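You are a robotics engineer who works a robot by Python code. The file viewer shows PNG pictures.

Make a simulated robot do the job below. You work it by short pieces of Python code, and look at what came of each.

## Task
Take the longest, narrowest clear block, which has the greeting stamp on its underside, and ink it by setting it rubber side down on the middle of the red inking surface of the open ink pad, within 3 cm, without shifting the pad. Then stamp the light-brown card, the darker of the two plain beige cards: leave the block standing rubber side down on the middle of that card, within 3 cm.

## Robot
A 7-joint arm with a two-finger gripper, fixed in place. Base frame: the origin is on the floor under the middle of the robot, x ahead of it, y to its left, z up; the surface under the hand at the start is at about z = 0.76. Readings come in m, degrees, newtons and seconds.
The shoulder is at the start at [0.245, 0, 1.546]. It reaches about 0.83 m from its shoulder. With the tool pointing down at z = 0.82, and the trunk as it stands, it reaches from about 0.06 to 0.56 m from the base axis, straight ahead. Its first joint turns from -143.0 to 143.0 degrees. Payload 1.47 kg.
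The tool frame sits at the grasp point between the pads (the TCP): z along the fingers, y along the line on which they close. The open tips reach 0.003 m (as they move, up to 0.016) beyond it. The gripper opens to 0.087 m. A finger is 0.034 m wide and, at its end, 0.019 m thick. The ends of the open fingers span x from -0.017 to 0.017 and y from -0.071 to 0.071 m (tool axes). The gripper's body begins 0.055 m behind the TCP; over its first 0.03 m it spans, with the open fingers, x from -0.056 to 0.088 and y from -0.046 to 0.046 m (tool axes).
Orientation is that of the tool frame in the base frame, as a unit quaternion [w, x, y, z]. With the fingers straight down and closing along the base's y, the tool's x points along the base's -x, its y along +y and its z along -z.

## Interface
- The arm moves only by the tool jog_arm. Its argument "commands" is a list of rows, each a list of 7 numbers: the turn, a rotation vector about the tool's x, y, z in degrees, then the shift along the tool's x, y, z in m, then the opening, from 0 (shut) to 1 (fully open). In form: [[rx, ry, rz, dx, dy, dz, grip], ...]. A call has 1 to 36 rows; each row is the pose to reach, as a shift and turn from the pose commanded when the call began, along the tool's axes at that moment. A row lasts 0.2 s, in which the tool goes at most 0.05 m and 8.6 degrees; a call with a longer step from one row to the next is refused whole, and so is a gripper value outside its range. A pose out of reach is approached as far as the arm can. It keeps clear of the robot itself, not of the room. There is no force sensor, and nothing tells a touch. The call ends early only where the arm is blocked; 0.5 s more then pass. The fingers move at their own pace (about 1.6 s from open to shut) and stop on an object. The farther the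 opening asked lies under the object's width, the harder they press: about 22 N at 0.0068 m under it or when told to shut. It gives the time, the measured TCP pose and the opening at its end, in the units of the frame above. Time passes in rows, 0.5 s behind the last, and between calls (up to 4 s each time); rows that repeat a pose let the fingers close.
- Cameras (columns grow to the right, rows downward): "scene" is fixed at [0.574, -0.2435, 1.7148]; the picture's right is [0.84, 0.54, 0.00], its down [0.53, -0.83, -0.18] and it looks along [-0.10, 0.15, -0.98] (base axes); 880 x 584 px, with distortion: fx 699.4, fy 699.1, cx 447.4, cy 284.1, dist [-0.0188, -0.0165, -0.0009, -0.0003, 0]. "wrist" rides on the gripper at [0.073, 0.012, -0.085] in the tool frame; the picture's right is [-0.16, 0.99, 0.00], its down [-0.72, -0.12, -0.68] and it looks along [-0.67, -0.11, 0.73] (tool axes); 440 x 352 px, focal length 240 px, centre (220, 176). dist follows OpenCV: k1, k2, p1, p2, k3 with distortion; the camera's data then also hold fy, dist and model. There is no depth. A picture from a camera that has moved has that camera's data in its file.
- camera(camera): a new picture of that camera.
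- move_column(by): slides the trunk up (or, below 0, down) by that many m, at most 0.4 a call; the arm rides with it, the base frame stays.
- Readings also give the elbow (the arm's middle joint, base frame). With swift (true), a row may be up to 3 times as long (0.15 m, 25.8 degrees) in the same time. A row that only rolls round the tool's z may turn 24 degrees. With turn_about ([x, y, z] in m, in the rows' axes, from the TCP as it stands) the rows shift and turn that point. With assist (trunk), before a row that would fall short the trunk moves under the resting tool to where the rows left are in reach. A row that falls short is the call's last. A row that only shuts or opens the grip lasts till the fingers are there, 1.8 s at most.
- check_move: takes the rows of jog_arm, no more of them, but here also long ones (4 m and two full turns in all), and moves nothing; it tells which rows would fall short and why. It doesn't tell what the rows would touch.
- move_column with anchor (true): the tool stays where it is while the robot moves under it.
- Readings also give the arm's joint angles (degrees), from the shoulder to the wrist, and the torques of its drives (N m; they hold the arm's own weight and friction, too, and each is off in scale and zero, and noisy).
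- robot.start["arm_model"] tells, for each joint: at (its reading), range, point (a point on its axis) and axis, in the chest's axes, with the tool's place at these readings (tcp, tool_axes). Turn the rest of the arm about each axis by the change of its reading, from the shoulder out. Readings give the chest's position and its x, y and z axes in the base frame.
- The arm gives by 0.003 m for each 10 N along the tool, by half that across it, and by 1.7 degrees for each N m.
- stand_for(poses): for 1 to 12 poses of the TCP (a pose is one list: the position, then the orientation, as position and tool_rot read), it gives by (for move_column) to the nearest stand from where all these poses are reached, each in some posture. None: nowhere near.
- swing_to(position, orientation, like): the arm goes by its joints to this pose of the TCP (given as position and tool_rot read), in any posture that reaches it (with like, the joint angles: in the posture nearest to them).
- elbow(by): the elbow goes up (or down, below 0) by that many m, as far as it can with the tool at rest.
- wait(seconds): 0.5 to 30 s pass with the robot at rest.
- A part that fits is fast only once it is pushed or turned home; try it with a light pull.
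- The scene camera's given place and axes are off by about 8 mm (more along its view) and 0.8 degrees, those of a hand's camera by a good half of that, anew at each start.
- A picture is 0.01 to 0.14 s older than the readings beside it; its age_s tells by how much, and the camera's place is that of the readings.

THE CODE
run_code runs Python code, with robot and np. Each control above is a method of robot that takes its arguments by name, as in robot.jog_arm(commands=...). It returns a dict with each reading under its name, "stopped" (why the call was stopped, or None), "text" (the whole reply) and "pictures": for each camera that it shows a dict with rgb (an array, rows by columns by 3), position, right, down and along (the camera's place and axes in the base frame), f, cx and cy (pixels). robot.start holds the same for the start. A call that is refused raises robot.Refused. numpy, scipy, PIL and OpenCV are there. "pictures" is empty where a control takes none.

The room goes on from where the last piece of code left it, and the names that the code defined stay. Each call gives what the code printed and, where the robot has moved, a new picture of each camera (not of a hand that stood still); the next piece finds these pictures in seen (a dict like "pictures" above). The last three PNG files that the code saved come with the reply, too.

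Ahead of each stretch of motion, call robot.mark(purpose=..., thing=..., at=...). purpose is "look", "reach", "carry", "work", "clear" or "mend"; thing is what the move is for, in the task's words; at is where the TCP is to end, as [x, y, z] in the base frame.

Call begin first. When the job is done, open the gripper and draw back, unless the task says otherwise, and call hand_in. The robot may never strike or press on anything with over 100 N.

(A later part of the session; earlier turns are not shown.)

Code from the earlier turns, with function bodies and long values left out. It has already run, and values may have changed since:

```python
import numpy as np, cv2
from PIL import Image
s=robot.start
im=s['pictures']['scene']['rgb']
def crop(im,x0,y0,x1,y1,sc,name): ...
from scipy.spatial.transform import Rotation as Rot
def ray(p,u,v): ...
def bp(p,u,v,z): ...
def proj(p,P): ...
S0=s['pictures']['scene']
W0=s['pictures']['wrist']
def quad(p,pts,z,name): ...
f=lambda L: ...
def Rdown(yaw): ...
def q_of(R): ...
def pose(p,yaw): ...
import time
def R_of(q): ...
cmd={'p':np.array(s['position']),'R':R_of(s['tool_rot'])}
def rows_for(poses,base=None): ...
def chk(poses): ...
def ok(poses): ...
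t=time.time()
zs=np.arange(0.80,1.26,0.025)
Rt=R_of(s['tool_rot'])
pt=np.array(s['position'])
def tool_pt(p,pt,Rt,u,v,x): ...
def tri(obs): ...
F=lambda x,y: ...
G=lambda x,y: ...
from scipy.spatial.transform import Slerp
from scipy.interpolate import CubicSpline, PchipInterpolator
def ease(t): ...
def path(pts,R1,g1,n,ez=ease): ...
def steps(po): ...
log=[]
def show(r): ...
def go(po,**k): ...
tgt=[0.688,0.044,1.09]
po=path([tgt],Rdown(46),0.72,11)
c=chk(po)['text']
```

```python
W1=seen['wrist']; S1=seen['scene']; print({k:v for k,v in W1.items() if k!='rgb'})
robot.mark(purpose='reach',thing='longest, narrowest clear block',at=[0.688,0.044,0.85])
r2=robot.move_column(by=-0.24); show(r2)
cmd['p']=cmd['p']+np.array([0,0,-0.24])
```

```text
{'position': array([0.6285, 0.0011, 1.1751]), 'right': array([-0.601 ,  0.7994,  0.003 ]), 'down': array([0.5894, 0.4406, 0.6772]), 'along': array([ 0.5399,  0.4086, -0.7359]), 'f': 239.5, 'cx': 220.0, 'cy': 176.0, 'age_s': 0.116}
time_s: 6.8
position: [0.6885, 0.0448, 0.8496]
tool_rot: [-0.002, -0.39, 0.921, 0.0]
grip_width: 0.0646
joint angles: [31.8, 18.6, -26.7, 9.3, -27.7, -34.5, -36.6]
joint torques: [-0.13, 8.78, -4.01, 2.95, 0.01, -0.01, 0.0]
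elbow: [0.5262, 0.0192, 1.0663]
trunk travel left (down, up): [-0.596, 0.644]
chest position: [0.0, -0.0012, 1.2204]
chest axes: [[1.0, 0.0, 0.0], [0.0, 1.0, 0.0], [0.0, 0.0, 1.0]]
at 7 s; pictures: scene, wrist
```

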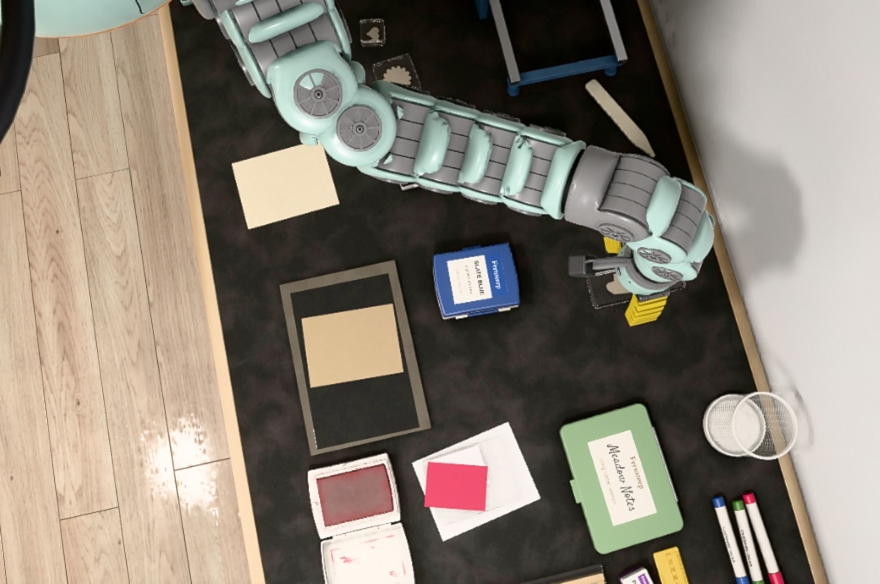

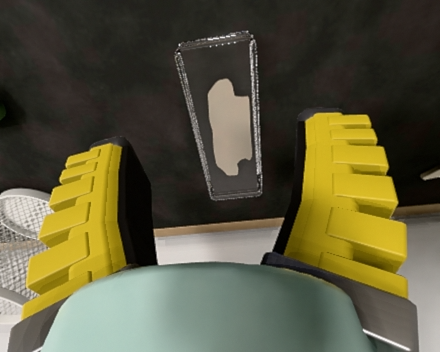

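```python
W2=seen['wrist']; S2=seen['scene']; print({k:v for k,v in W2.items() if k!='rgb'})
def gam(im,g=0.7): return (255*(im/255.)**g).astype(np.uint8)
crop(gam(W2['rgb']),150,15,300,215,6,'a.png')
crop(gam(W1['rgb']),0,0,440,180,4,'b.png')
crop(gam(W2['rgb']),0,80,440,352,4,'c.png')
```

```text
{'position': array([0.6276, 0.0005, 0.9345]), 'right': array([-0.5993,  0.8005,  0.0019]), 'down': array([0.5894, 0.4397, 0.6777]), 'along': array([ 0.5416,  0.4074, -0.7353]), 'f': 239.5, 'cx': 220.0, 'cy': 176.0, 'age_s': 0.111}
at 7 s; pictures: a.png, b.png, c.png
```

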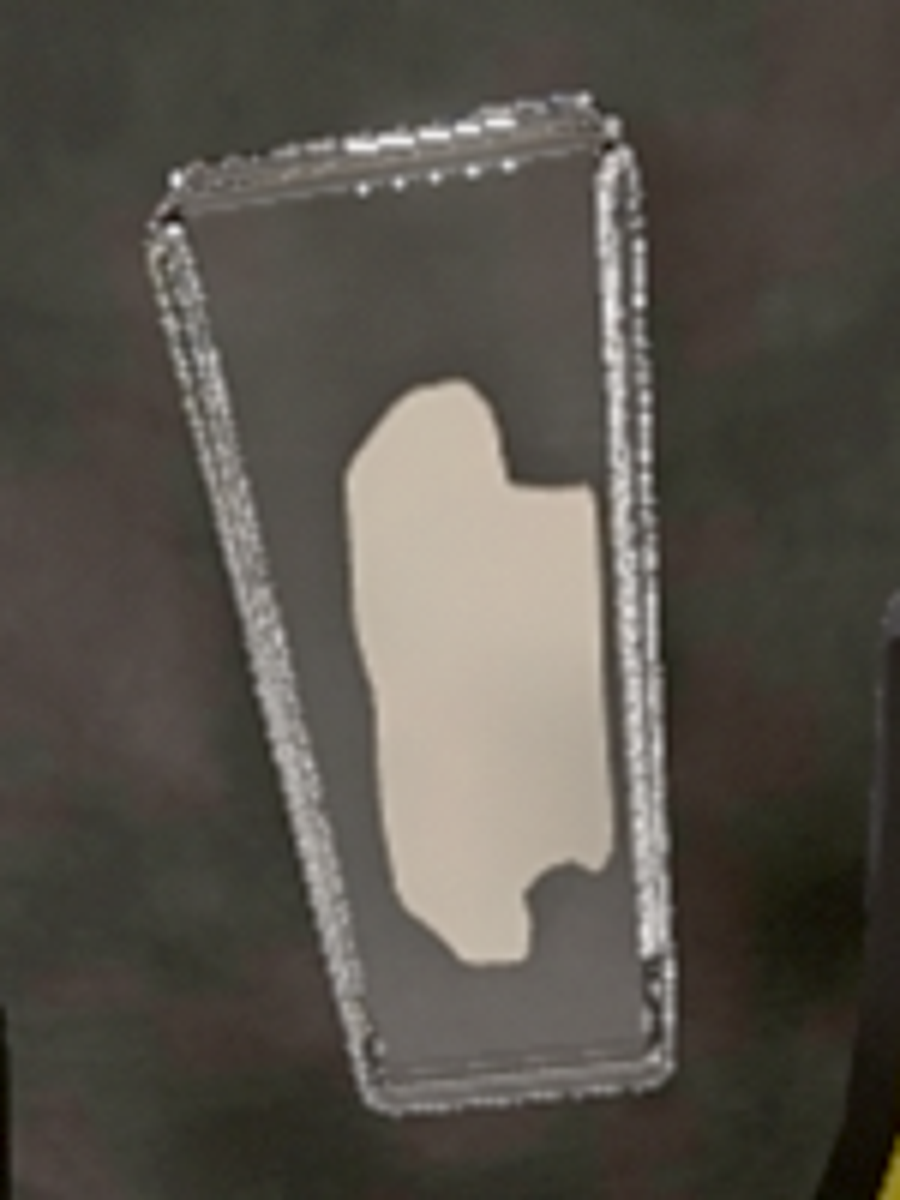

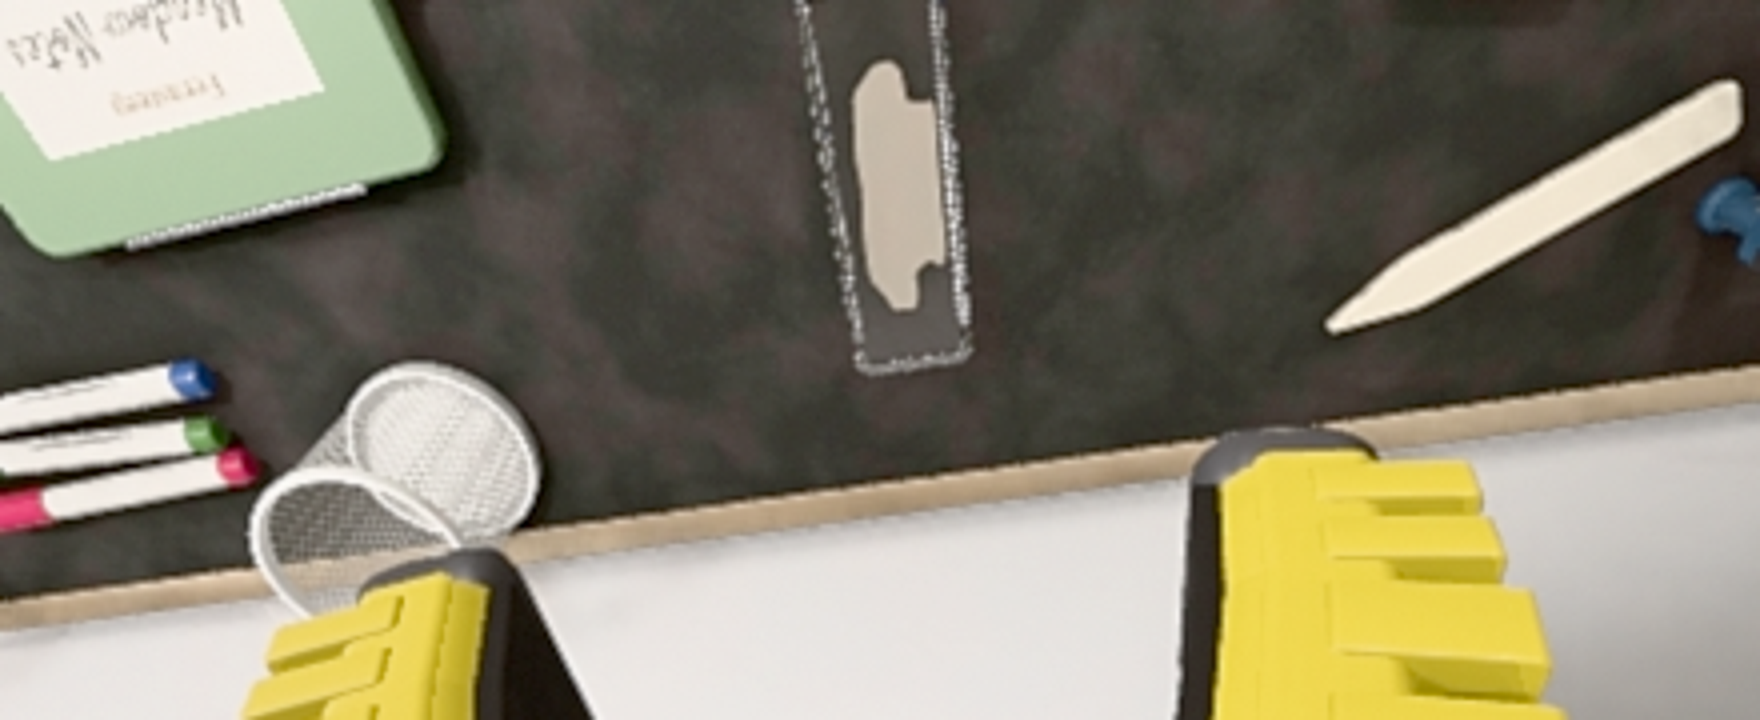

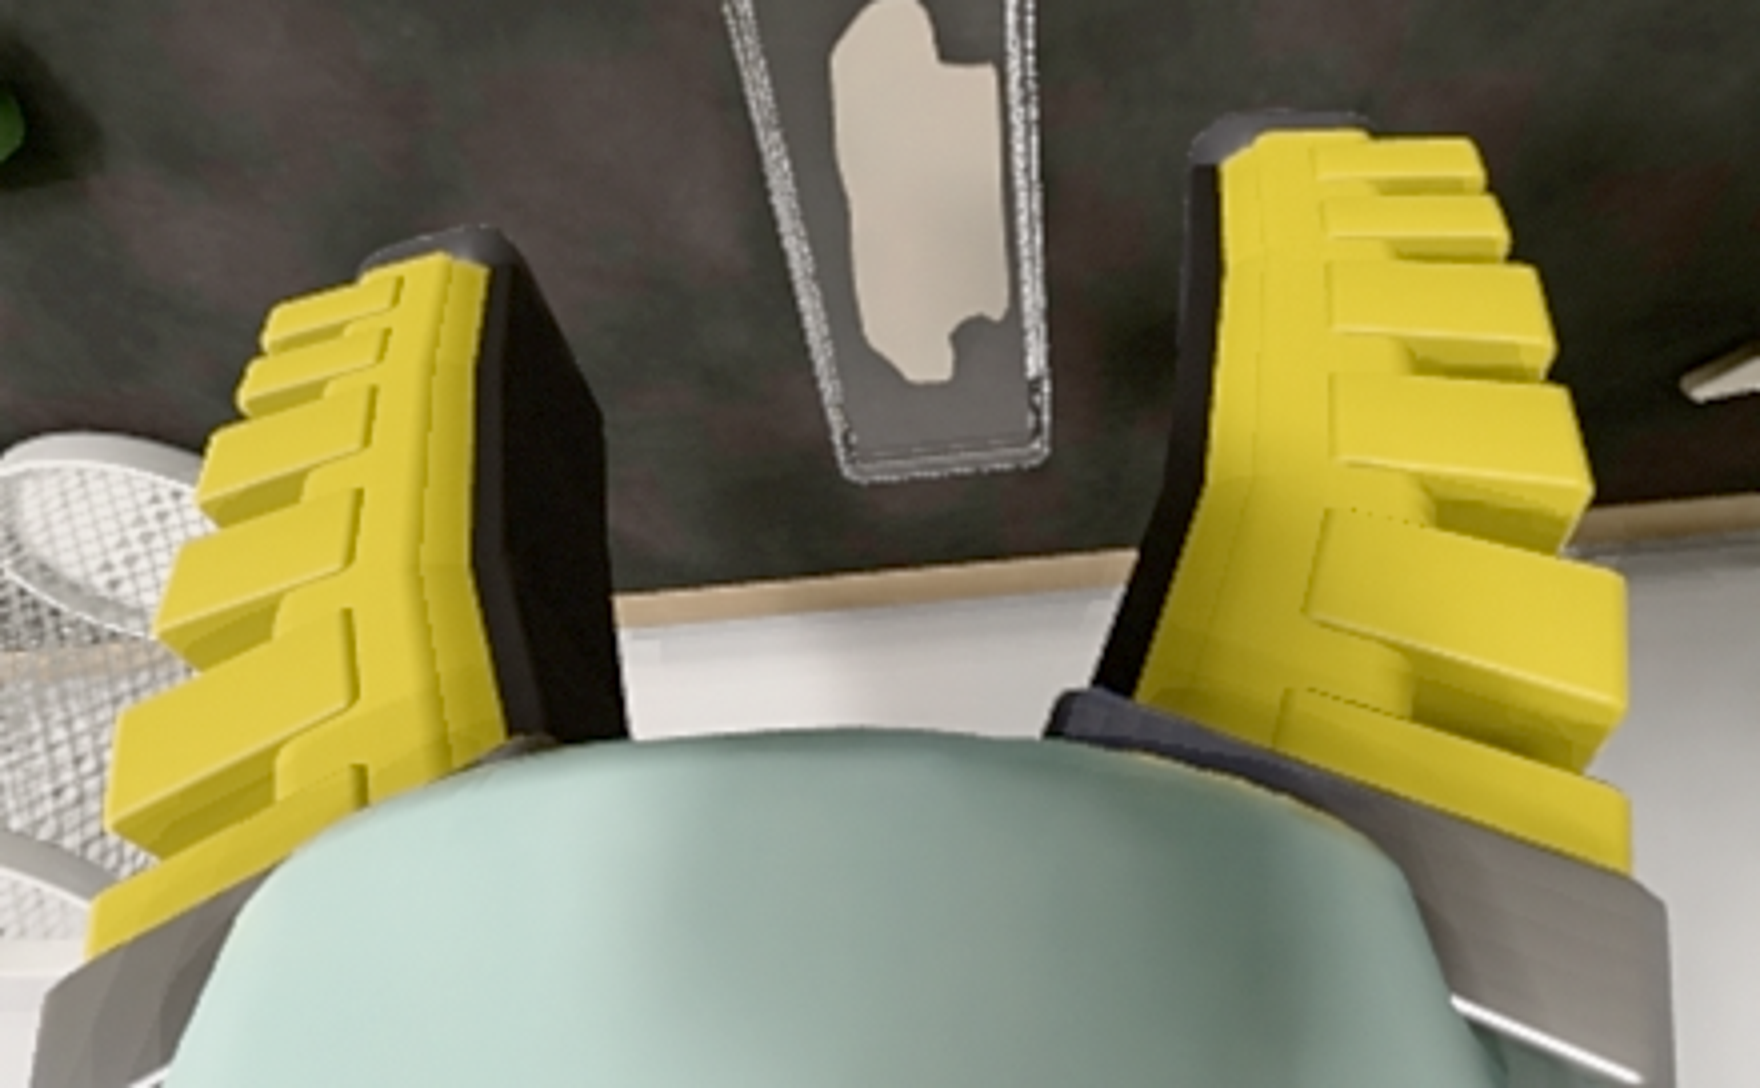

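```python
from scipy.optimize import least_squares
import scipy.ndimage as ndi
cams={'S0':S0,'W0':W0,'W1':W1,'W2':W2}
def adj(p,e):
    A=np.stack([p['right'],p['down'],p['along']],1)
    U,_,Vt=np.linalg.svd(A);A=U@Vt
    q=dict(p); q['position']=np.array(p['position'])+A@e[:3]
    B=A@Rot.from_rotvec(e[3:]).as_matrix()
    q['right'],q['down'],q['along']=B.T
    return q
A_=lambda x,y:(150+x/6-.5,15+y/6-.5); B_=lambda x,y:(x/4-.5,y/4-.5); C_=lambda x,y:(x/4-.5,80+y/4-.5); K_=lambda x,y:(570+x/8-.5,235+y/8-.5)
L={'A':{'W2':A_(592,486),'W1':B_(934,101),'S0':K_(348,314)},
'B':{'W2':A_(508,482),'W1':B_(908,97),'S0':K_(350,368),'W0':(230+528/11-.5,170+378/11-.5)},
'C':{'W2':A_(605,870),'W1':B_(943,265),'S0':K_(652,257)},
'D':{'W2':A_(495,965),'W1':B_(903,309),'S0':K_(768,335)},
'E':{'W2':A_(450,380),'W1':B_(884,60),'S0':K_(289,408)},
'bone':{'W1':B_(1327,327),'W2':C_(1683,388),'S0':F(1308,314)},
'gl1':{'W1':B_(325,92),'S0':F(1261,860),'W0':G(705,870)},
'gl2':{'W1':B_(51,161),'S0':F(1313,1027)},
'gl0':{'W0':G(623,843),'S0':F(1175,884)}}
for n,a,b in [('matc',F(790,520),G(538,197)),('card1',F(785,607),G(422,319)),('card2',F(807,744),G(330,496)),('card0',F(604,637),G(8,53)),('paper',F(1017,844),G(516,718)),('paper2',F(1081,996),G(472,822)),('lab1',F(893,520),G(680,396)),('lab2',F(909,609),G(592,505)),('lab3',F(984,596),G(698,572)),('lab4',F(969,509),G(791,475))]:
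    L[n]={'S0':a,'W0':b}
def pj(p,P):
    P=np.atleast_2d(P)-p['position']; z=P@p['along']; x=P@p['right']/z; y=P@p['down']/z
    if 'dist' in p:
        k1,k2,p1,p2,k3=p['dist']; r2=x*x+y*y; k=1+k1*r2+k2*r2*r2
        x,y=x*k+2*p1*x*y+p2*(r2+2*x*x), y*k+p1*(r2+2*y*y)+2*p2*x*y
    return np.stack([p['f']*x+p['cx'],p.get('fy',p['f'])*y+p['cy']],1)
def BA(L,T={},verbose=True,sig=0.5):
    names=list(L); tn=list(T)
    X0=[tri([(cams[c],*uv) for c,uv in L[n].items()])[0] for n in names]
    T0=[bp(cams[list(T[n])[0]],*list(T[n].values())[0],0.76)[:2] for n in tn]
    wn=[c for c in cams if c[0]=='W']
    x0=np.r_[np.zeros(12),0.76,np.zeros(6*len(wn)),np.ravel(X0),np.ravel(T0)]
    o=13+6*len(wn)
    def unpack(x):
        C={c:(adj(p,x[:6]) if c[0]=='S' else adj(p,x[6:12]+x[13+6*wn.index(c):19+6*wn.index(c)])) for c,p in cams.items()}
        X=x[o:o+3*len(names)].reshape(-1,3); Y=x[o+3*len(names):].reshape(-1,2)
        return C,np.r_[X,np.c_[Y,np.full(len(Y),x[12])]]
    alln=[L[n] for n in names]+[T[n] for n in tn]
    idx={c:([i for i,l in enumerate(alln) if c in l],np.array([l[c] for l in alln if c in l])) for c in cams}
    def res(x):
        C,X=unpack(x)
        r=[x[:3]/np.array([0.006,0.006,0.01]),x[3:6]/np.radians(0.6),x[6:9]/0.0035,x[9:12]/np.radians(0.35),[(x[12]-0.76)/0.01],x[13:o]/np.tile([0.0005]*3+[np.radians(0.08)]*3,len(wn))]
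        for c,(ii,uv) in idx.items():
            if ii:
                e=((pj(C[c],X[ii])-uv)/sig).ravel(); r.append(np.sign(e)*np.sqrt(4*(np.sqrt(1+e*e/2)-1)))
        return np.concatenate(r)
    so=least_squares(res,x0,x_scale=0.003)
    C,X=unpack(so.x); cov=np.linalg.inv(so.jac.T@so.jac); sd=np.sqrt(np.diag(cov))
    print('scene',so.x[:3]*1e3,np.degrees(so.x[3:6]),'wrist',so.x[6:9]*1e3,np.degrees(so.x[9:12]),'sd',sd[6:9]*1e3,'zt',so.x[12],sd[12],'rms',np.sqrt(np.mean(so.fun**2)))
    if verbose:
        for i,n in enumerate(names): print(n,X[i],sd[o+3*i:o+3*i+3]*1e3,{c:np.round(pj(C[c],X[i])[0]-uv,1).tolist() for c,uv in L[n].items()})
    return C,dict(zip(names,X)),so.x
C,X,xs=BA(L)
```

```text
scene [  4.4457  -3.8357 -14.5827] [0.4758 0.7851 0.1953] wrist [-0.344   1.5079  4.1443] [ 0.3355 -0.1039  0.2437] sd [2.3891 2.8639 2.8074] zt 0.76 0.01 rms 0.4282296789641216
A [0.6765 0.062  0.7695] [2.0704 2.4861 4.8044] {'W2': [0.1, -0.0], 'W1': [-0.2, 0.1], 'S0': [-0.1, -0.0]}
B [0.6814 0.0533 0.7713] [2.0849 2.218  4.2721] {'W2': [0.3, 0.0], 'W1': [-0.5, 0.4], 'S0': [-0.1, -0.1], 'W0': [-0.7, -0.0]}
C [0.717  0.0992 0.7729] [2.074  2.5169 4.0693] {'W2': [-0.0, -0.0], 'W1': [-0.1, -0.3], 'S0': [0.3, -0.1]}
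D [0.7406 0.0978 0.773 ] [2.1601 2.5244 3.972 ] {'W2': [-0.3, -0.1], 'W1': [0.2, 0.2], 'S0': [-0.1, -0.3]}
E [0.6761 0.0405 0.7719] [2.1672 2.4535 5.0119] {'W2': [-0.1, 0.1], 'W1': [0.6, -0.1], 'S0': [-0.1, 0.4]}
bone [0.6409 0.2486 0.7646] [1.5325 2.5185 3.9117] {'W1': [0.3, -0.2], 'W2': [-0.1, 0.0], 'S0': [0.2, 0.1]}
gl1 [ 0.8021 -0.1136  0.7747] [3.0799 3.0893 4.3549] {'W1': [-0.1, -0.1], 'S0': [-0.1, 0.2], 'W0': [0.9, 0.1]}
gl2 [ 0.8857 -0.189   0.7732] [3.9234 3.6601 4.7748] {'W1': [0.0, -0.1], 'S0': [0.1, -0.0]}
gl0 [ 0.7607 -0.1579  0.7758] [3.0504 3.2924 4.3949] {'W0': [-0.2, -0.1], 'S0': [0.1, -0.1]}
matc [ 0.405  -0.0847  0.7631] [2.3411 2.7814 4.5144] {'S0': [0.1, -0.0], 'W0': [-0.0, -0.0]}
card1 [ 0.4365 -0.1392  0.7656] [2.4843 3.0694 4.354 ] {'S0': [0.0, -0.0], 'W0': [-0.0, -0.0]}
card2 [ 0.5015 -0.2108  0.7659] [2.7106 3.4623 4.2927] {'S0': [0.2, -0.0], 'W0': [-0.1, -0.1]}
card0 [ 0.3414 -0.2245  0.7649] [2.9949 3.6757 4.3261] {'S0': [-0.3, -0.1], 'W0': [0.1, 0.1]}
paper [ 0.6589 -0.1911  0.7576] [2.8471 3.3942 4.4084] {'S0': [-0.0, 0.0], 'W0': [0.0, 0.0]}
paper2 [ 0.7474 -0.2538  0.7591] [3.3617 3.8374 4.5228] {'S0': [-0.0, 0.0], 'W0': [0.0, 0.0]}
lab1 [ 0.4695 -0.0505  0.7886] [2.1082 2.5062 4.2864] {'S0': [0.2, -0.1], 'W0': [-0.2, -0.1]}
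lab2 [ 0.5117 -0.0968  0.7848] [2.2588 2.762  4.2255] {'S0': [0.1, -0.1], 'W0': [-0.1, -0.1]}
lab3 [ 0.5503 -0.0622  0.7874] [2.1514 2.5691 4.2184] {'S0': [-0.0, 0.0], 'W0': [0.0, 0.0]}
lab4 [ 0.5093 -0.0161  0.7877] [1.9881 2.3177 4.2849] {'S0': [-0.3, 0.2], 'W0': [0.3, 0.1]}
at 7 s; pictures: none, as the robot has not moved
```

```python
def ortho(p,z,xr,yr,res=0.001,ch=None):
    xs_=np.arange(*xr,res); ys_=np.arange(*yr,res)
    XX,YY=np.meshgrid(xs_,ys_); P=np.c_[XX.ravel(),YY.ravel(),np.full(XX.size,z)]
    uv=pj(p,P).astype(np.float32); front=((P-p['position'])@p['along'])>0.01; uv[~front]=-99
    return cv2.remap(p['rgb'],uv[:,0].reshape(XX.shape),uv[:,1].reshape(XX.shape),cv2.INTER_CUBIC,borderValue=(255,0,255)),xs_,ys_
xr=(0.40,0.92); yr=(-0.25,0.27)
O={c:ortho(C[c],0.76,xr,yr) for c in cams}
def tex(o):
    f=o.astype(np.float32); m=(f.max(2)<85)&(f.max(2)>18)&((f.max(2)-f.min(2))<22)
    m=ndi.binary_erosion(m,iterations=7)
    g=np.log(f[...,0]+10); mm=m.astype(np.float32)
    sm=lambda s_:ndi.gaussian_filter(g*mm,s_)/(ndi.gaussian_filter(mm,s_)+1e-6)
    return (sm(1.8)-sm(12))*mm,m
TX={c:tex(O[c][0]) for c in cams}
Image.fromarray(np.vstack([np.hstack([np.clip(128+TX[c][0]*700,0,255).astype(np.uint8) for c in pr]) for pr in (('S0','W0'),('W1','W2'))])).resize((1500,1500)).save('a.png')
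```

```text
at 7 s; pictures: a.png
```

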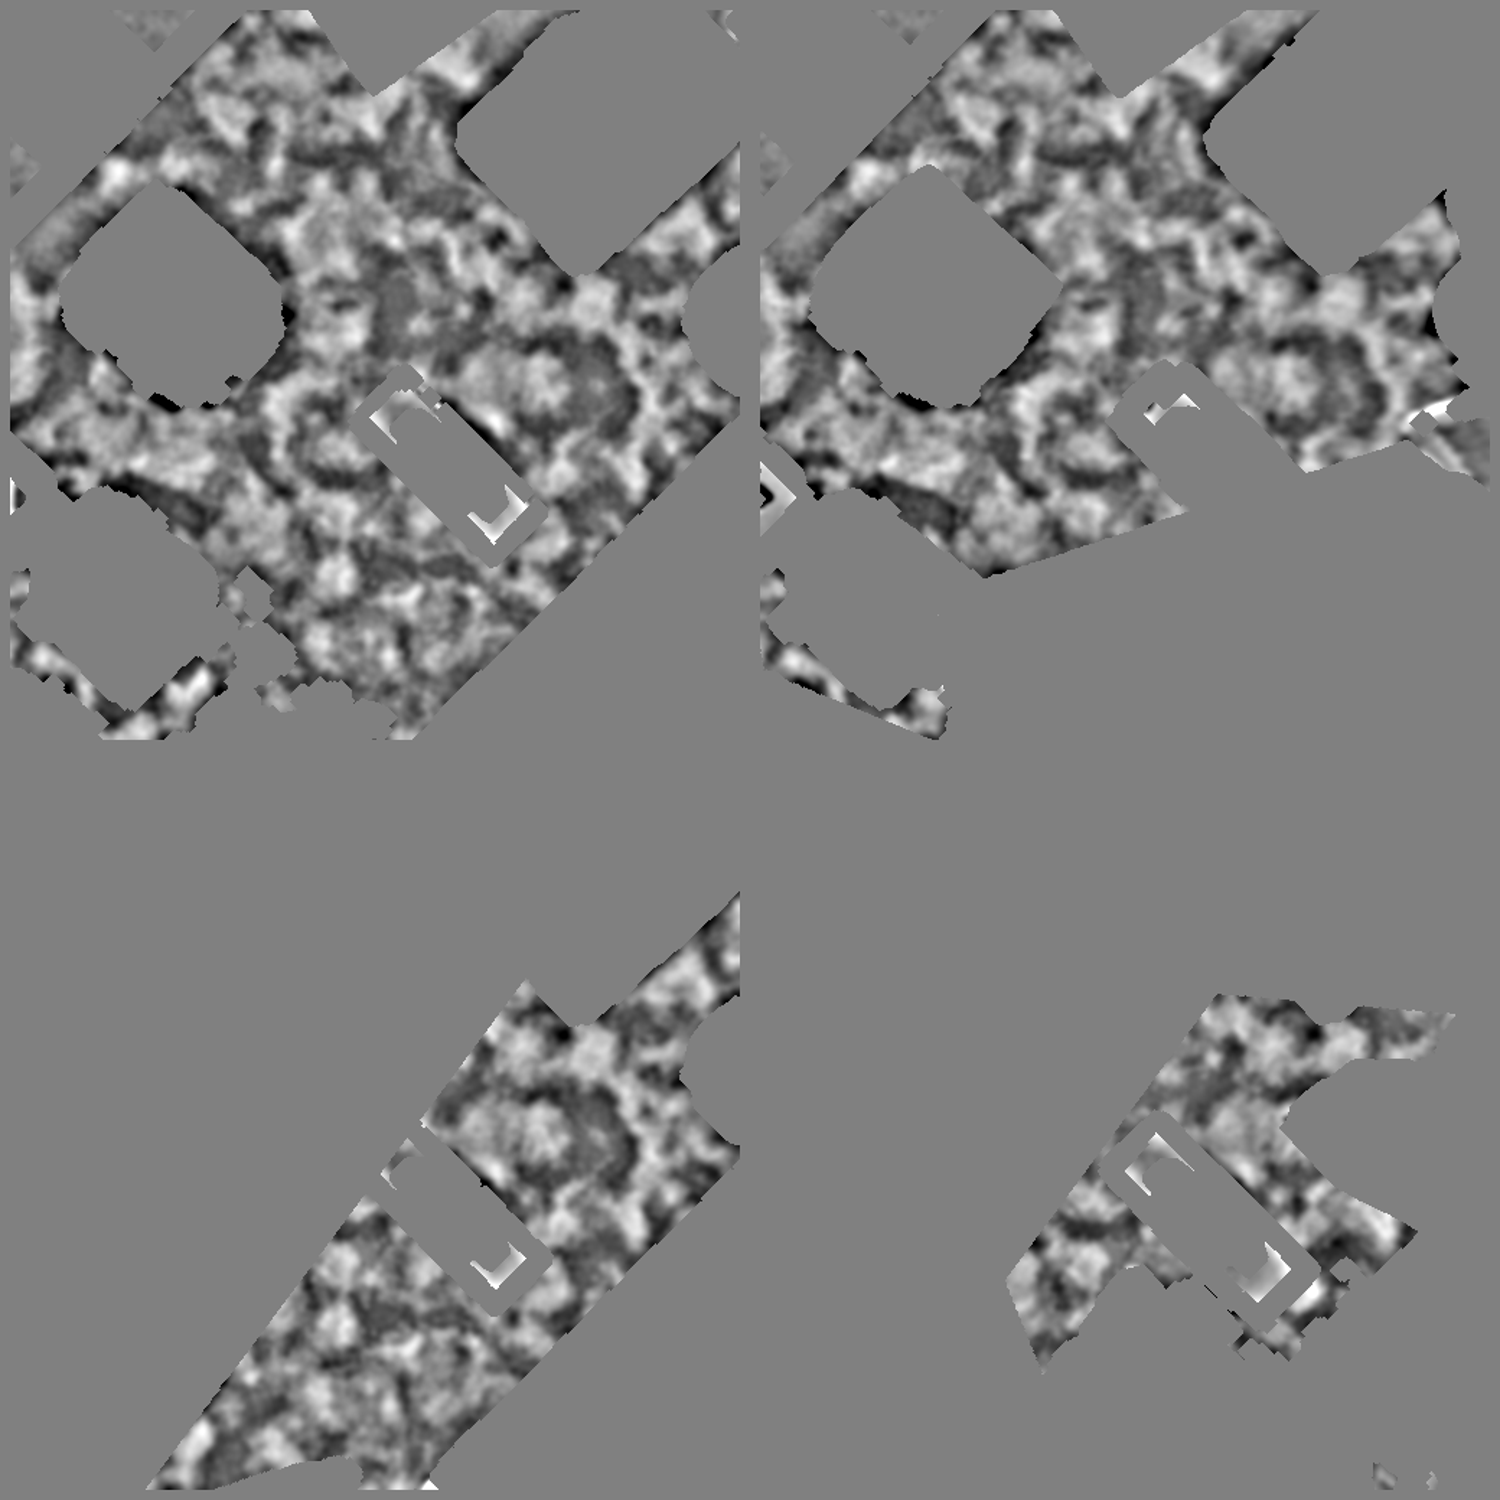

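```python
def texmatch(C,zt,xr,yr,ref='S0',h=16,sr=6,step=22,thr=0.85):
    O={c:ortho(C[c],zt,xr,yr) for c in C if c[0]=='W' or c==ref}; TX={c:tex(O[c][0]) for c in O}
    xs_,ys_=O[ref][1:]; T={}
    for j in range(h+sr,len(ys_)-h-sr,step):
        for i in range(h+sr,len(xs_)-h-sr,step):
            if TX[ref][1][j-h:j+h+1,i-h:i+h+1].mean()<0.97: continue
            d={}
            for c in O:
                if c==ref or TX[c][1][j-h:j+h+1,i-h:i+h+1].mean()<0.97: continue
                m=cv2.matchTemplate(TX[c][0][j-h-sr:j+h+sr+1,i-h-sr:i+h+sr+1],TX[ref][0][j-h:j+h+1,i-h:i+h+1],cv2.TM_CCOEFF_NORMED)
                b,a=np.unravel_index(m.argmax(),m.shape)
                if m.max()<thr or min(a,b)==0 or max(a,b)==2*sr: continue
                sub=lambda l,c_,r:0.5*(l-r)/(l-2*c_+r)
                da=a-sr+sub(*m[b,a-1:a+2]); db=b-sr+sub(*m[b-1:b+2,a])
                d[c]=tuple(pj(C[c],[xs_[i]+da*1e-3,ys_[j]+db*1e-3,zt])[0])
            if d: T['t%d_%d'%(i,j)]={ref:tuple(pj(C[ref],[xs_[i],ys_[j],zt])[0]),**d}
    return T
T=texmatch(C,0.76,xr,yr,step=18); print(len(T),{c:sum(c in t for t in T.values()) for c in cams})
C,X,xs=BA(L,T)
p2=np.array(r2['position']);R2=R_of(r2['tool_rot'])
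for nm,cam in (('raw',W2),('adj',C['W2'])):
  for n,(u,v) in dict(r_in_top=(1192,150),r_tip=(1290,112),r_out=(1368,122),r_y0=(1220,165),r_y1=(1205,490),r_y2=(1137,695),l_tip=(490,228),l_out=(362,265),l_y0=(488,268),l_y1=(470,565),l_y2=(503,735)).items():
    print(nm,n,tool_pt(cam,p2,R2,*C_(u,v),0.017))
  print(nm,'l far',tool_pt(cam,p2,R2,*C_(602,410),-0.017),tool_pt(cam,p2,R2,*C_(628,738),-0.017))
```

```text
223 {'S0': 223, 'W0': 163, 'W1': 94, 'W2': 20}
scene [  4.8752  -3.024  -10.9586] [0.6459 0.8382 0.2948] wrist [0.9034 1.7775 4.1829] [ 0.2078 -0.0893  0.2303] sd [1.5152 2.5383 2.5841] zt 0.7625445857278681 0.003315256067889816 rms 0.237685577977841
A [0.6758 0.0627 0.7724] [1.7459 1.7588 4.1277] {'W2': [0.1, 0.0], 'W1': [-0.2, 0.2], 'S0': [-0.2, -0.0]}
B [0.6806 0.0542 0.7742] [1.7267 1.6126 3.5349] {'W2': [0.3, 0.0], 'W1': [-0.5, 0.4], 'S0': [-0.2, -0.2], 'W0': [-0.9, -0.0]}
C [0.7163 0.1001 0.7747] [1.7234 1.7997 3.6555] {'W2': [-0.1, -0.0], 'W1': [0.0, -0.3], 'S0': [0.3, -0.1]}
D [0.7397 0.0986 0.7747] [1.7826 1.8234 3.5877] {'W2': [-0.4, -0.1], 'W1': [0.3, 0.2], 'S0': [-0.2, -0.3]}
E [0.6753 0.0415 0.7752] [1.8194 1.6933 4.2113] {'W2': [-0.1, 0.1], 'W1': [0.6, -0.1], 'S0': [-0.2, 0.2]}
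bone [0.6407 0.2495 0.7656] [1.252  1.7568 3.5049] {'W1': [0.3, -0.1], 'W2': [-0.1, 0.0], 'S0': [0.0, 0.1]}
gl1 [ 0.8002 -0.1118  0.778 ] [2.4749 2.2223 3.5334] {'W1': [-0.2, -0.2], 'S0': [0.1, 0.0], 'W0': [0.6, -0.1]}
gl2 [ 0.8833 -0.187   0.7757] [2.9493 2.6395 3.7499] {'W1': [0.0, -0.3], 'S0': [0.3, -0.0]}
gl0 [ 0.759  -0.1558  0.7793] [2.581  2.2615 3.5885] {'W0': [-0.5, -0.1], 'S0': [0.2, -0.1]}
matc [ 0.4057 -0.0827  0.7665] [2.1026 1.7136 3.6301] {'S0': [0.0, -0.0], 'W0': [-0.0, -0.0]}
card1 [ 0.437  -0.1368  0.7688] [2.291  1.8521 3.5501] {'S0': [0.1, -0.0], 'W0': [-0.1, -0.0]}
card2 [ 0.5016 -0.2079  0.7691] [2.5553 2.0691 3.5185] {'S0': [0.3, -0.0], 'W0': [-0.2, -0.1]}
card0 [ 0.3428 -0.2212  0.7681] [2.6569 2.2024 3.5009] {'S0': [-0.0, -0.0], 'W0': [0.0, 0.0]}
paper [ 0.6579 -0.1886  0.7611] [2.5692 2.1582 3.5858] {'S0': [0.1, -0.0], 'W0': [-0.2, -0.1]}
paper2 [ 0.7456 -0.2509  0.7628] [2.9042 2.4923 3.6263] {'S0': [0.2, -0.1], 'W0': [-0.3, -0.1]}
lab1 [ 0.4699 -0.0488  0.7913] [1.9669 1.5851 3.5378] {'S0': [0.1, -0.1], 'W0': [-0.1, -0.0]}
lab2 [ 0.5118 -0.0948  0.7877] [2.1315 1.72   3.5092] {'S0': [0.1, -0.1], 'W0': [-0.1, -0.1]}
lab3 [ 0.5502 -0.0604  0.7901] [2.0243 1.6535 3.5119] {'S0': [0.0, -0.0], 'W0': [-0.0, -0.0]}
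lab4 [ 0.5095 -0.0146  0.7903] [1.8724 1.5258 3.5537] {'S0': [-0.3, 0.2], 'W0': [0.4, 0.1]}
raw r_in_top [0.017  0.0385 0.0104]
raw r_tip [0.017  0.0505 0.0155]
raw r_out [0.017  0.0574 0.0111]
raw r_y0 [0.017  0.0406 0.0066]
raw r_y1 [ 0.017   0.0283 -0.0375]
raw r_y2 [ 0.017   0.0202 -0.0535]
raw l_tip [ 0.017  -0.0448  0.0149]
raw l_out [ 0.017  -0.0599  0.0105]
raw l_y0 [ 0.017  -0.0423  0.0061]
raw l_y1 [ 0.017  -0.03   -0.0375]
raw l_y2 [ 0.017  -0.0225 -0.0527]
raw l far [-0.017  -0.0435  0.0171] [-0.017  -0.0289 -0.0353]
adj r_in_top [0.017  0.0367 0.0046]
adj r_tip [0.017  0.0477 0.0093]
adj r_out [0.017  0.054  0.0051]
adj r_y0 [0.017  0.0386 0.0011]
adj r_y1 [ 0.017   0.0272 -0.0394]
adj r_y2 [ 0.017   0.0198 -0.054 ]
adj l_tip [ 0.017  -0.0402  0.0095]
adj l_out [ 0.017  -0.0541  0.0056]
adj l_y0 [ 0.017  -0.0378  0.0013]
adj l_y1 [ 0.017  -0.0264 -0.0391]
adj l_y2 [ 0.017  -0.0195 -0.0531]
adj l far [-0.017  -0.0407  0.0145] [-0.017  -0.0268 -0.0355]
at 7 s; pictures: none, as the robot has not moved
```

```python
Z_=lambda x,y:(230+x/11-.5,170+y/11-.5)
for n,o in dict(
 farL=[('W2',A_(375,1108)),('W1',B_(862,374)),('S0',K_(926,417))],
 farR=[('W2',A_(672,1080)),('W1',B_(970,357)),('S0',K_(852,160))],
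 nearLtop=[('W2',A_(155,225)),('W0',Z_(255,432)),('S0',K_(205,585))],
 nearRtop=[('W2',A_(622,135)),('W0',Z_(430,270)),('S0',K_(135,325))],
 nearLbot=[('W2',A_(172,182)),('W0',Z_(236,378))],
 nearRbot=[('W2',A_(592,97)),('W0',Z_(436,220))]).items():
    print(n,tri([(C[c],*uv) for c,uv in o]))
def boxpts(b):
    cx,cy,yaw,Ln,Wd,z0,z1=b
    R=Rot.from_euler('z',yaw,degrees=True)
    return np.array([R.apply([sx*Ln/2,sy*Wd/2,0])+[cx,cy,z] for z in (z0,z1) for sx,sy in ((-1,-1),(1,-1),(1,1),(-1,1))])
def overlay(p,box,sc,polys,g=0.7):
    x0,y0,x1,y1=box
    a=np.array(Image.fromarray(gam(p['rgb'],g)[y0:y1,x0:x1]).resize((int((x1-x0)*sc),int((y1-y0)*sc)),Image.BICUBIC))
    for P,col in polys:
        uv=(pj(p,P)+.5-[x0,y0])*sc
        cv2.polylines(a,[np.round(uv*16).astype(np.int32)],True,col,1,cv2.LINE_AA,4)
    return a
```

```text
farL (array([0.7693, 0.0984, 0.7818]), [0.0001, 0.0004, 0.0005])
farR (array([0.7362, 0.1304, 0.7832]), [0.0001, 0.0002, 0.0003])
nearLtop (array([0.6787, 0.0079, 0.7804]), [0.0004, 0.0021, 0.0024])
nearRtop (array([0.6455, 0.0394, 0.7797]), [0.0007, 0.0003, 0.0008])
nearLbot (array([0.6776, 0.0079, 0.7702]), [0.0001, 0.0001])
nearRbot (array([0.6469, 0.0401, 0.7675]), [0.0023, 0.0023])
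at 7 s; pictures: none, as the robot has not moved
```

```python
b=[0.7075,0.0690,45.2,0.131,0.0485,0.768,0.7805]
B=boxpts(b); pol=[(B[:4],(0,255,0)),(B[4:],(255,0,0))]
Image.fromarray(overlay(C['W2'],(150,15,300,215),6,pol)).save('a.png')
Image.fromarray(np.vstack([overlay(C['S0'],(570,235,710,325),7,pol),overlay(C['W0'],(230,170,328,240),10,pol)])).save('b.png')
for z in (0.78,):
    e1=bp(C['W2'],*A_(150,250),z),bp(C['W2'],*A_(362,1085),z); e2=bp(C['W2'],*A_(640,190),z),bp(C['W2'],*A_(677,1050),z)
    for e in (e1,e2):
        d=e[1]-e[0]; print(e,np.degrees(np.arctan2(d[1],d[0])),[R2.inv().apply(q-p2) for q in e])
```

```text
(array([0.6814, 0.0089, 0.78  ]), array([0.7679, 0.0949, 0.78  ])) 44.82975746526919 [array([ 0.0305, -0.02  ,  0.0697]), array([-0.0915, -0.0223,  0.0692])]
(array([0.6486, 0.0441, 0.78  ]), array([0.7331, 0.1289, 0.78  ])) 45.10916816907058 [array([0.028 , 0.028 , 0.0697]), array([-0.0917,  0.0264,  0.0693])]
at 7 s; pictures: a.png, b.png
```

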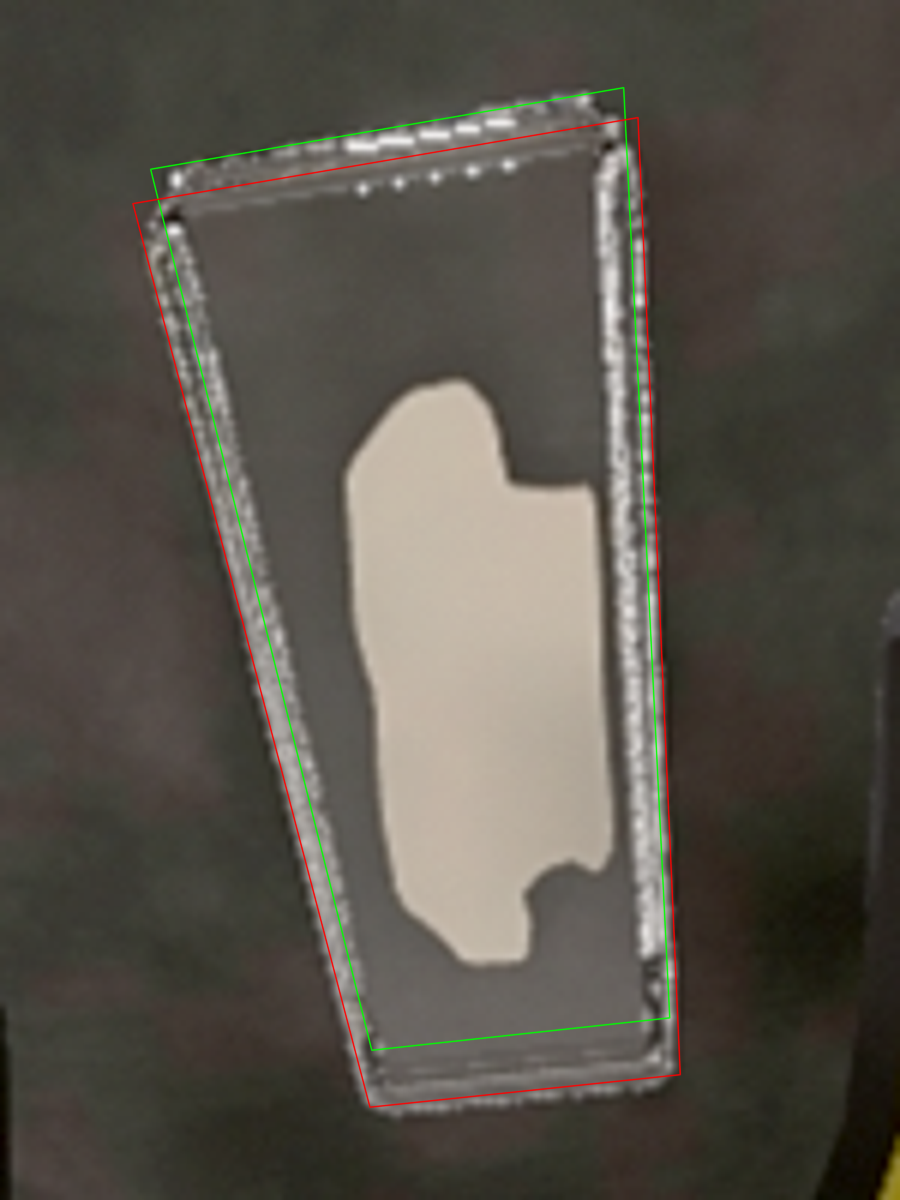

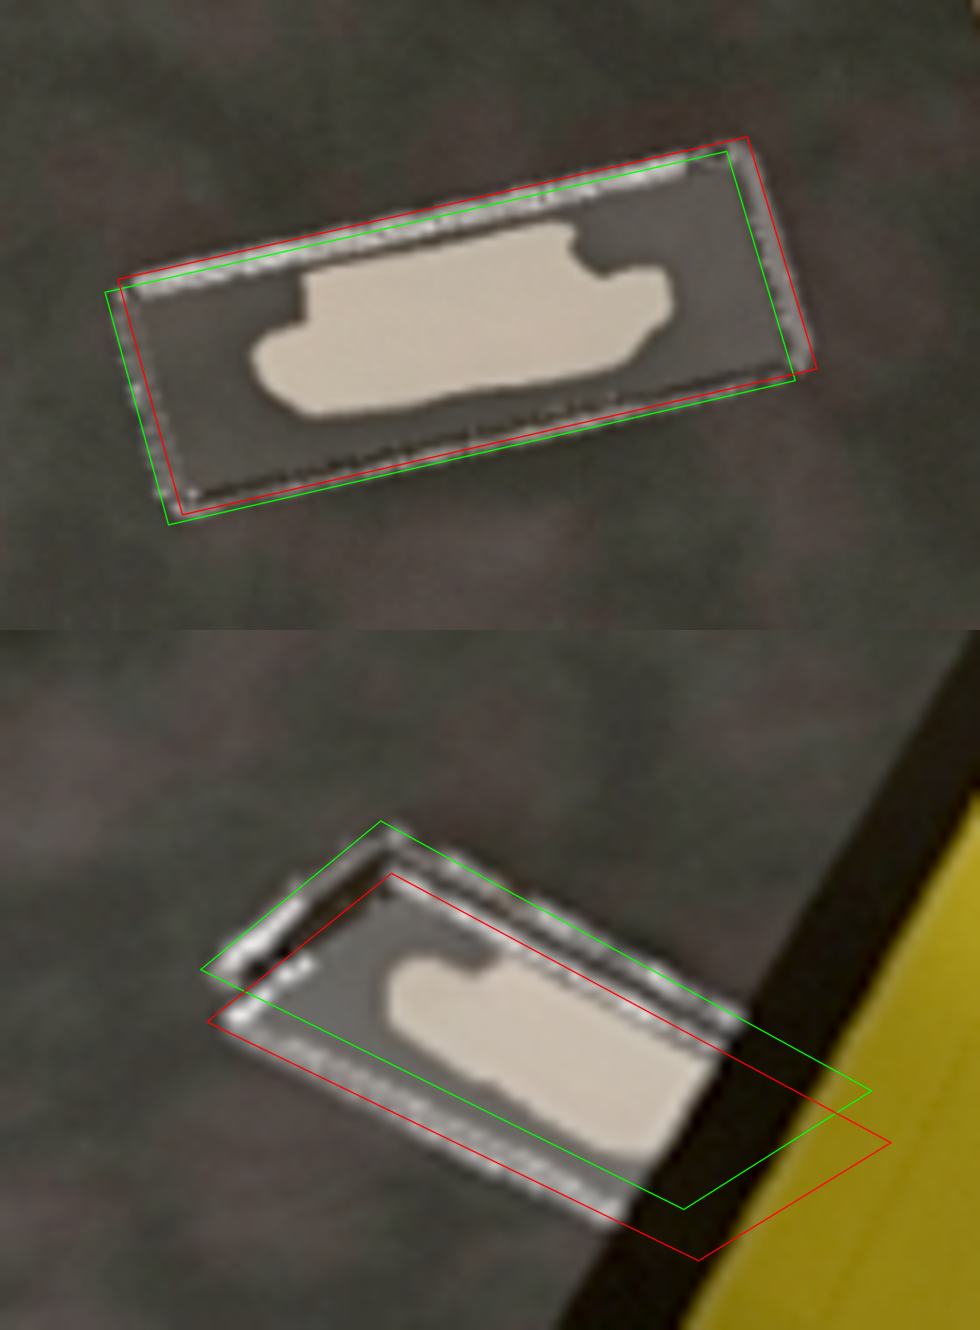

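```python
Qc=quad(C['S0'],f([(146,274),(465,222),(502,461),(177,518)]),0.7687,'card')
Qi=quad(C['S0'],f([(197,838),(434,783),(467,946),(228,1004)]),0.778,'ink')
bc=np.array([0.7078,0.0695]); pc=Qi.mean(0)[:2]; cc=Qc.mean(0)[:2]
Rg=Rdown(45)
for z in (0.7825,0.77,0.76,0.75):
    print(z,'block',chk([([*bc,z],Rg,0.72)])['text'][:150])
for z in (0.80,0.79,0.78,0.77,0.76):
    print(z,'pad',chk([([0.62,-0.2,0.85],Rg,0.72),([*pc,0.85],Rg,0.72),([*pc,z],Rg,0.72)])['text'][:150])
for z in (0.84,0.86,0.88,0.9):
    print(z,'card',chk([([0.62,-0.2,0.85],Rg,0.72),([*pc,0.85],Rg,0.72),([*cc,0.84],Rg,0.72),([*cc,0.785],Rg,0.72),([*cc,z],Rg,0.72)])['text'][:150])
```

```text
card centre [ 0.4218 -0.2148  0.7687]
   [ 0.3425 -0.2212  0.7687] len 0.1271 ang 41.8
   [ 0.4373 -0.1365  0.7687] len 0.0956 ang -48.3
   [ 0.5009 -0.2079  0.7687] len 0.1274 ang -137.8
   [ 0.4066 -0.2935  0.7687] len 0.0967 ang 131.6
ink centre [ 0.5351 -0.3768  0.778 ]
   [ 0.4816 -0.3873  0.778 ] len 0.0906 ang 45.0
   [ 0.5456 -0.3232  0.778 ] len 0.0605 ang -45.2
   [ 0.5883 -0.3661  0.778 ] len 0.0905 ang -134.6
   [ 0.5248 -0.4306  0.778 ] len 0.0611 ang 134.9
0.7825 block every row is in reach
0.77 block would fall short: row 1 (row 1: the arm can't take that pose from this posture; short by 0.005 m and 0.0 degrees; the last pose is in reach with the t
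0.76 block would fall short: row 1 (row 1: the arm can't take that pose from this posture; short by 0.012 m and 0.0 degrees; the last pose is in reach with the t
0.75 block would fall short: row 1 (row 1: the arm can't take that pose from this posture; short by 0.02 m and 0.0 degrees; the last pose is in reach with the tr
0.8 pad every row is in reach
0.79 pad every row is in reach
0.78 pad would fall short: row 3 (row 3: the arm can't take that pose from this posture; short by 0.011 m and 0.0 degrees; the last pose is in reach with the t
0.77 pad would fall short: row 3 (row 3: the arm can't take that pose from this posture; short by 0.02 m and 0.0 degrees; the last pose is in reach with the tr
0.76 pad would fall short: row 3 (row 3: the arm can't take that pose from this posture; short by 0.031 m and 0.0 degrees; the last pose is in reach with the t
0.84 card every row is in reach
0.86 card every row is in reach
0.88 card every row is in reach
0.9 card would fall short: row 5 (row 5: joint 3, 6 at its end (1 is at the shoulder); short by 0.012 m and 1.0 degrees; the last pose is in reach with the tru
at 7 s; pictures: scene, wrist
```

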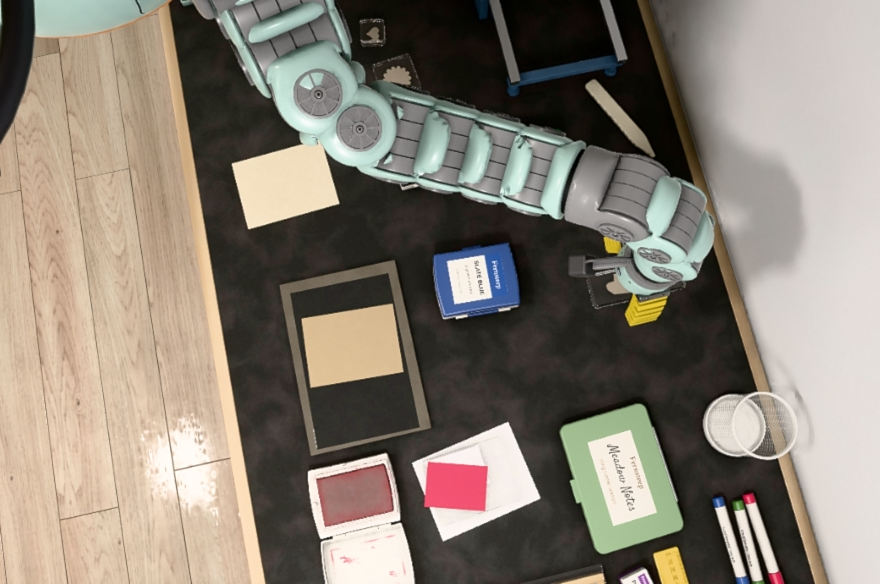

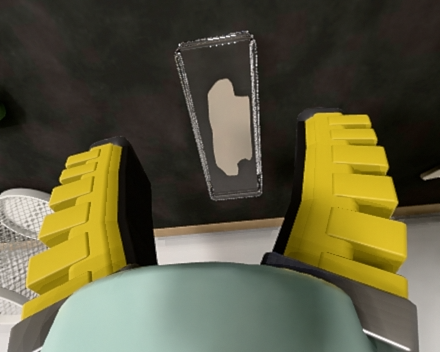

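```python
gz=0.7835
robot.mark(purpose='reach',thing='longest, narrowest clear block',at=[*map(float,bc),gz])
r3=robot.move_column(by=-0.03); show(r3)
cmd['p']=cmd['p']+np.array([0,0,-0.03])
po=path([[0.7035,0.0650,0.803],[*bc,gz]],Rg,0.66,5)
c=chk(po)['text']; print(steps(po),c)
if 'every row' in c and abs(r3['position'][2]-0.82)<0.003: r4=go(po)
```

```text
time_s: 7.7
position: [0.6886, 0.0452, 0.8197]
tool_rot: [-0.002, -0.39, 0.921, 0.0]
grip_width: 0.0646
joint angles: [31.8, 18.6, -26.7, 9.2, -27.6, -34.4, -36.5]
joint torques: [-0.52, 8.74, -3.9, 2.76, 0.1, -0.06, 0.05]
elbow: [0.529, 0.0195, 1.0365]
trunk travel left (down, up): [-0.566, 0.674]
chest position: [0.001, 0.0004, 1.1918]
chest axes: [[1.0, 0.0, 0.0003], [0.0, 1.0, 0.0], [-0.0003, 0.0, 1.0]]
(np.float64(0.013706411785003812), np.float64(0.29599999999999643)) every row is in reach
time_s: 9.4
position: [0.708, 0.0708, 0.7827]
tool_rot: [-0.001, -0.382, 0.924, 0.0]
grip_width: 0.0598
joint angles: [14.2, 23.9, -14.9, 2.0, -9.1, -27.4, -29.2]
joint torques: [-0.24, 11.19, -1.59, 3.91, 0.1, -0.05, -0.03]
elbow: [0.56, 0.0301, 1.0453]
joints allow a turn about the tool's z of: [210.0, -140.0]
trunk travel left (down, up): [-0.566, 0.674]
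chest position: [0.0008, 0.0004, 1.1918]
chest axes: [[1.0, 0.0, 0.0], [0.0, 1.0, 0.0], [0.0, 0.0, 1.0]]
err mm [ 0.2  1.3 -0.8] deg [-0.0439  0.1059 -0.0776]
at 9 s; pictures: scene, wrist
```

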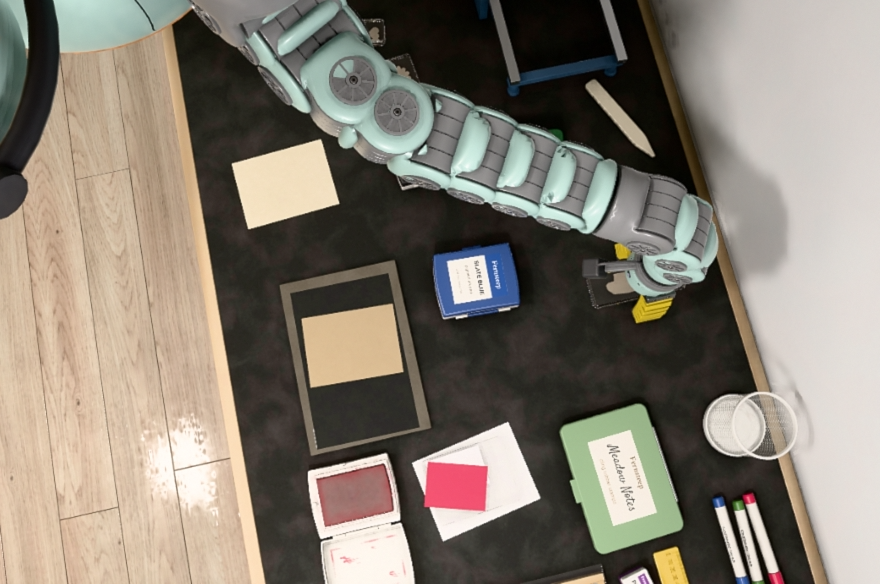

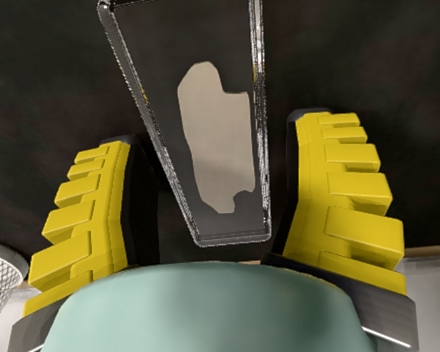

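```python
W4=seen['wrist']; cams['W4']=W4
def wadj(p): return adj(p,xs[6:12])
b=[0.7078,0.0695,45.0,0.130,0.048,0.767,0.7815]
B=boxpts(b); pol=[(B[:4],(0,255,0)),(B[4:],(255,0,0))]
Image.fromarray(overlay(wadj(W4),(60,0,380,270),4.5,pol,0.6)).save('a.png')
```

```text
at 9 s; pictures: a.png
```

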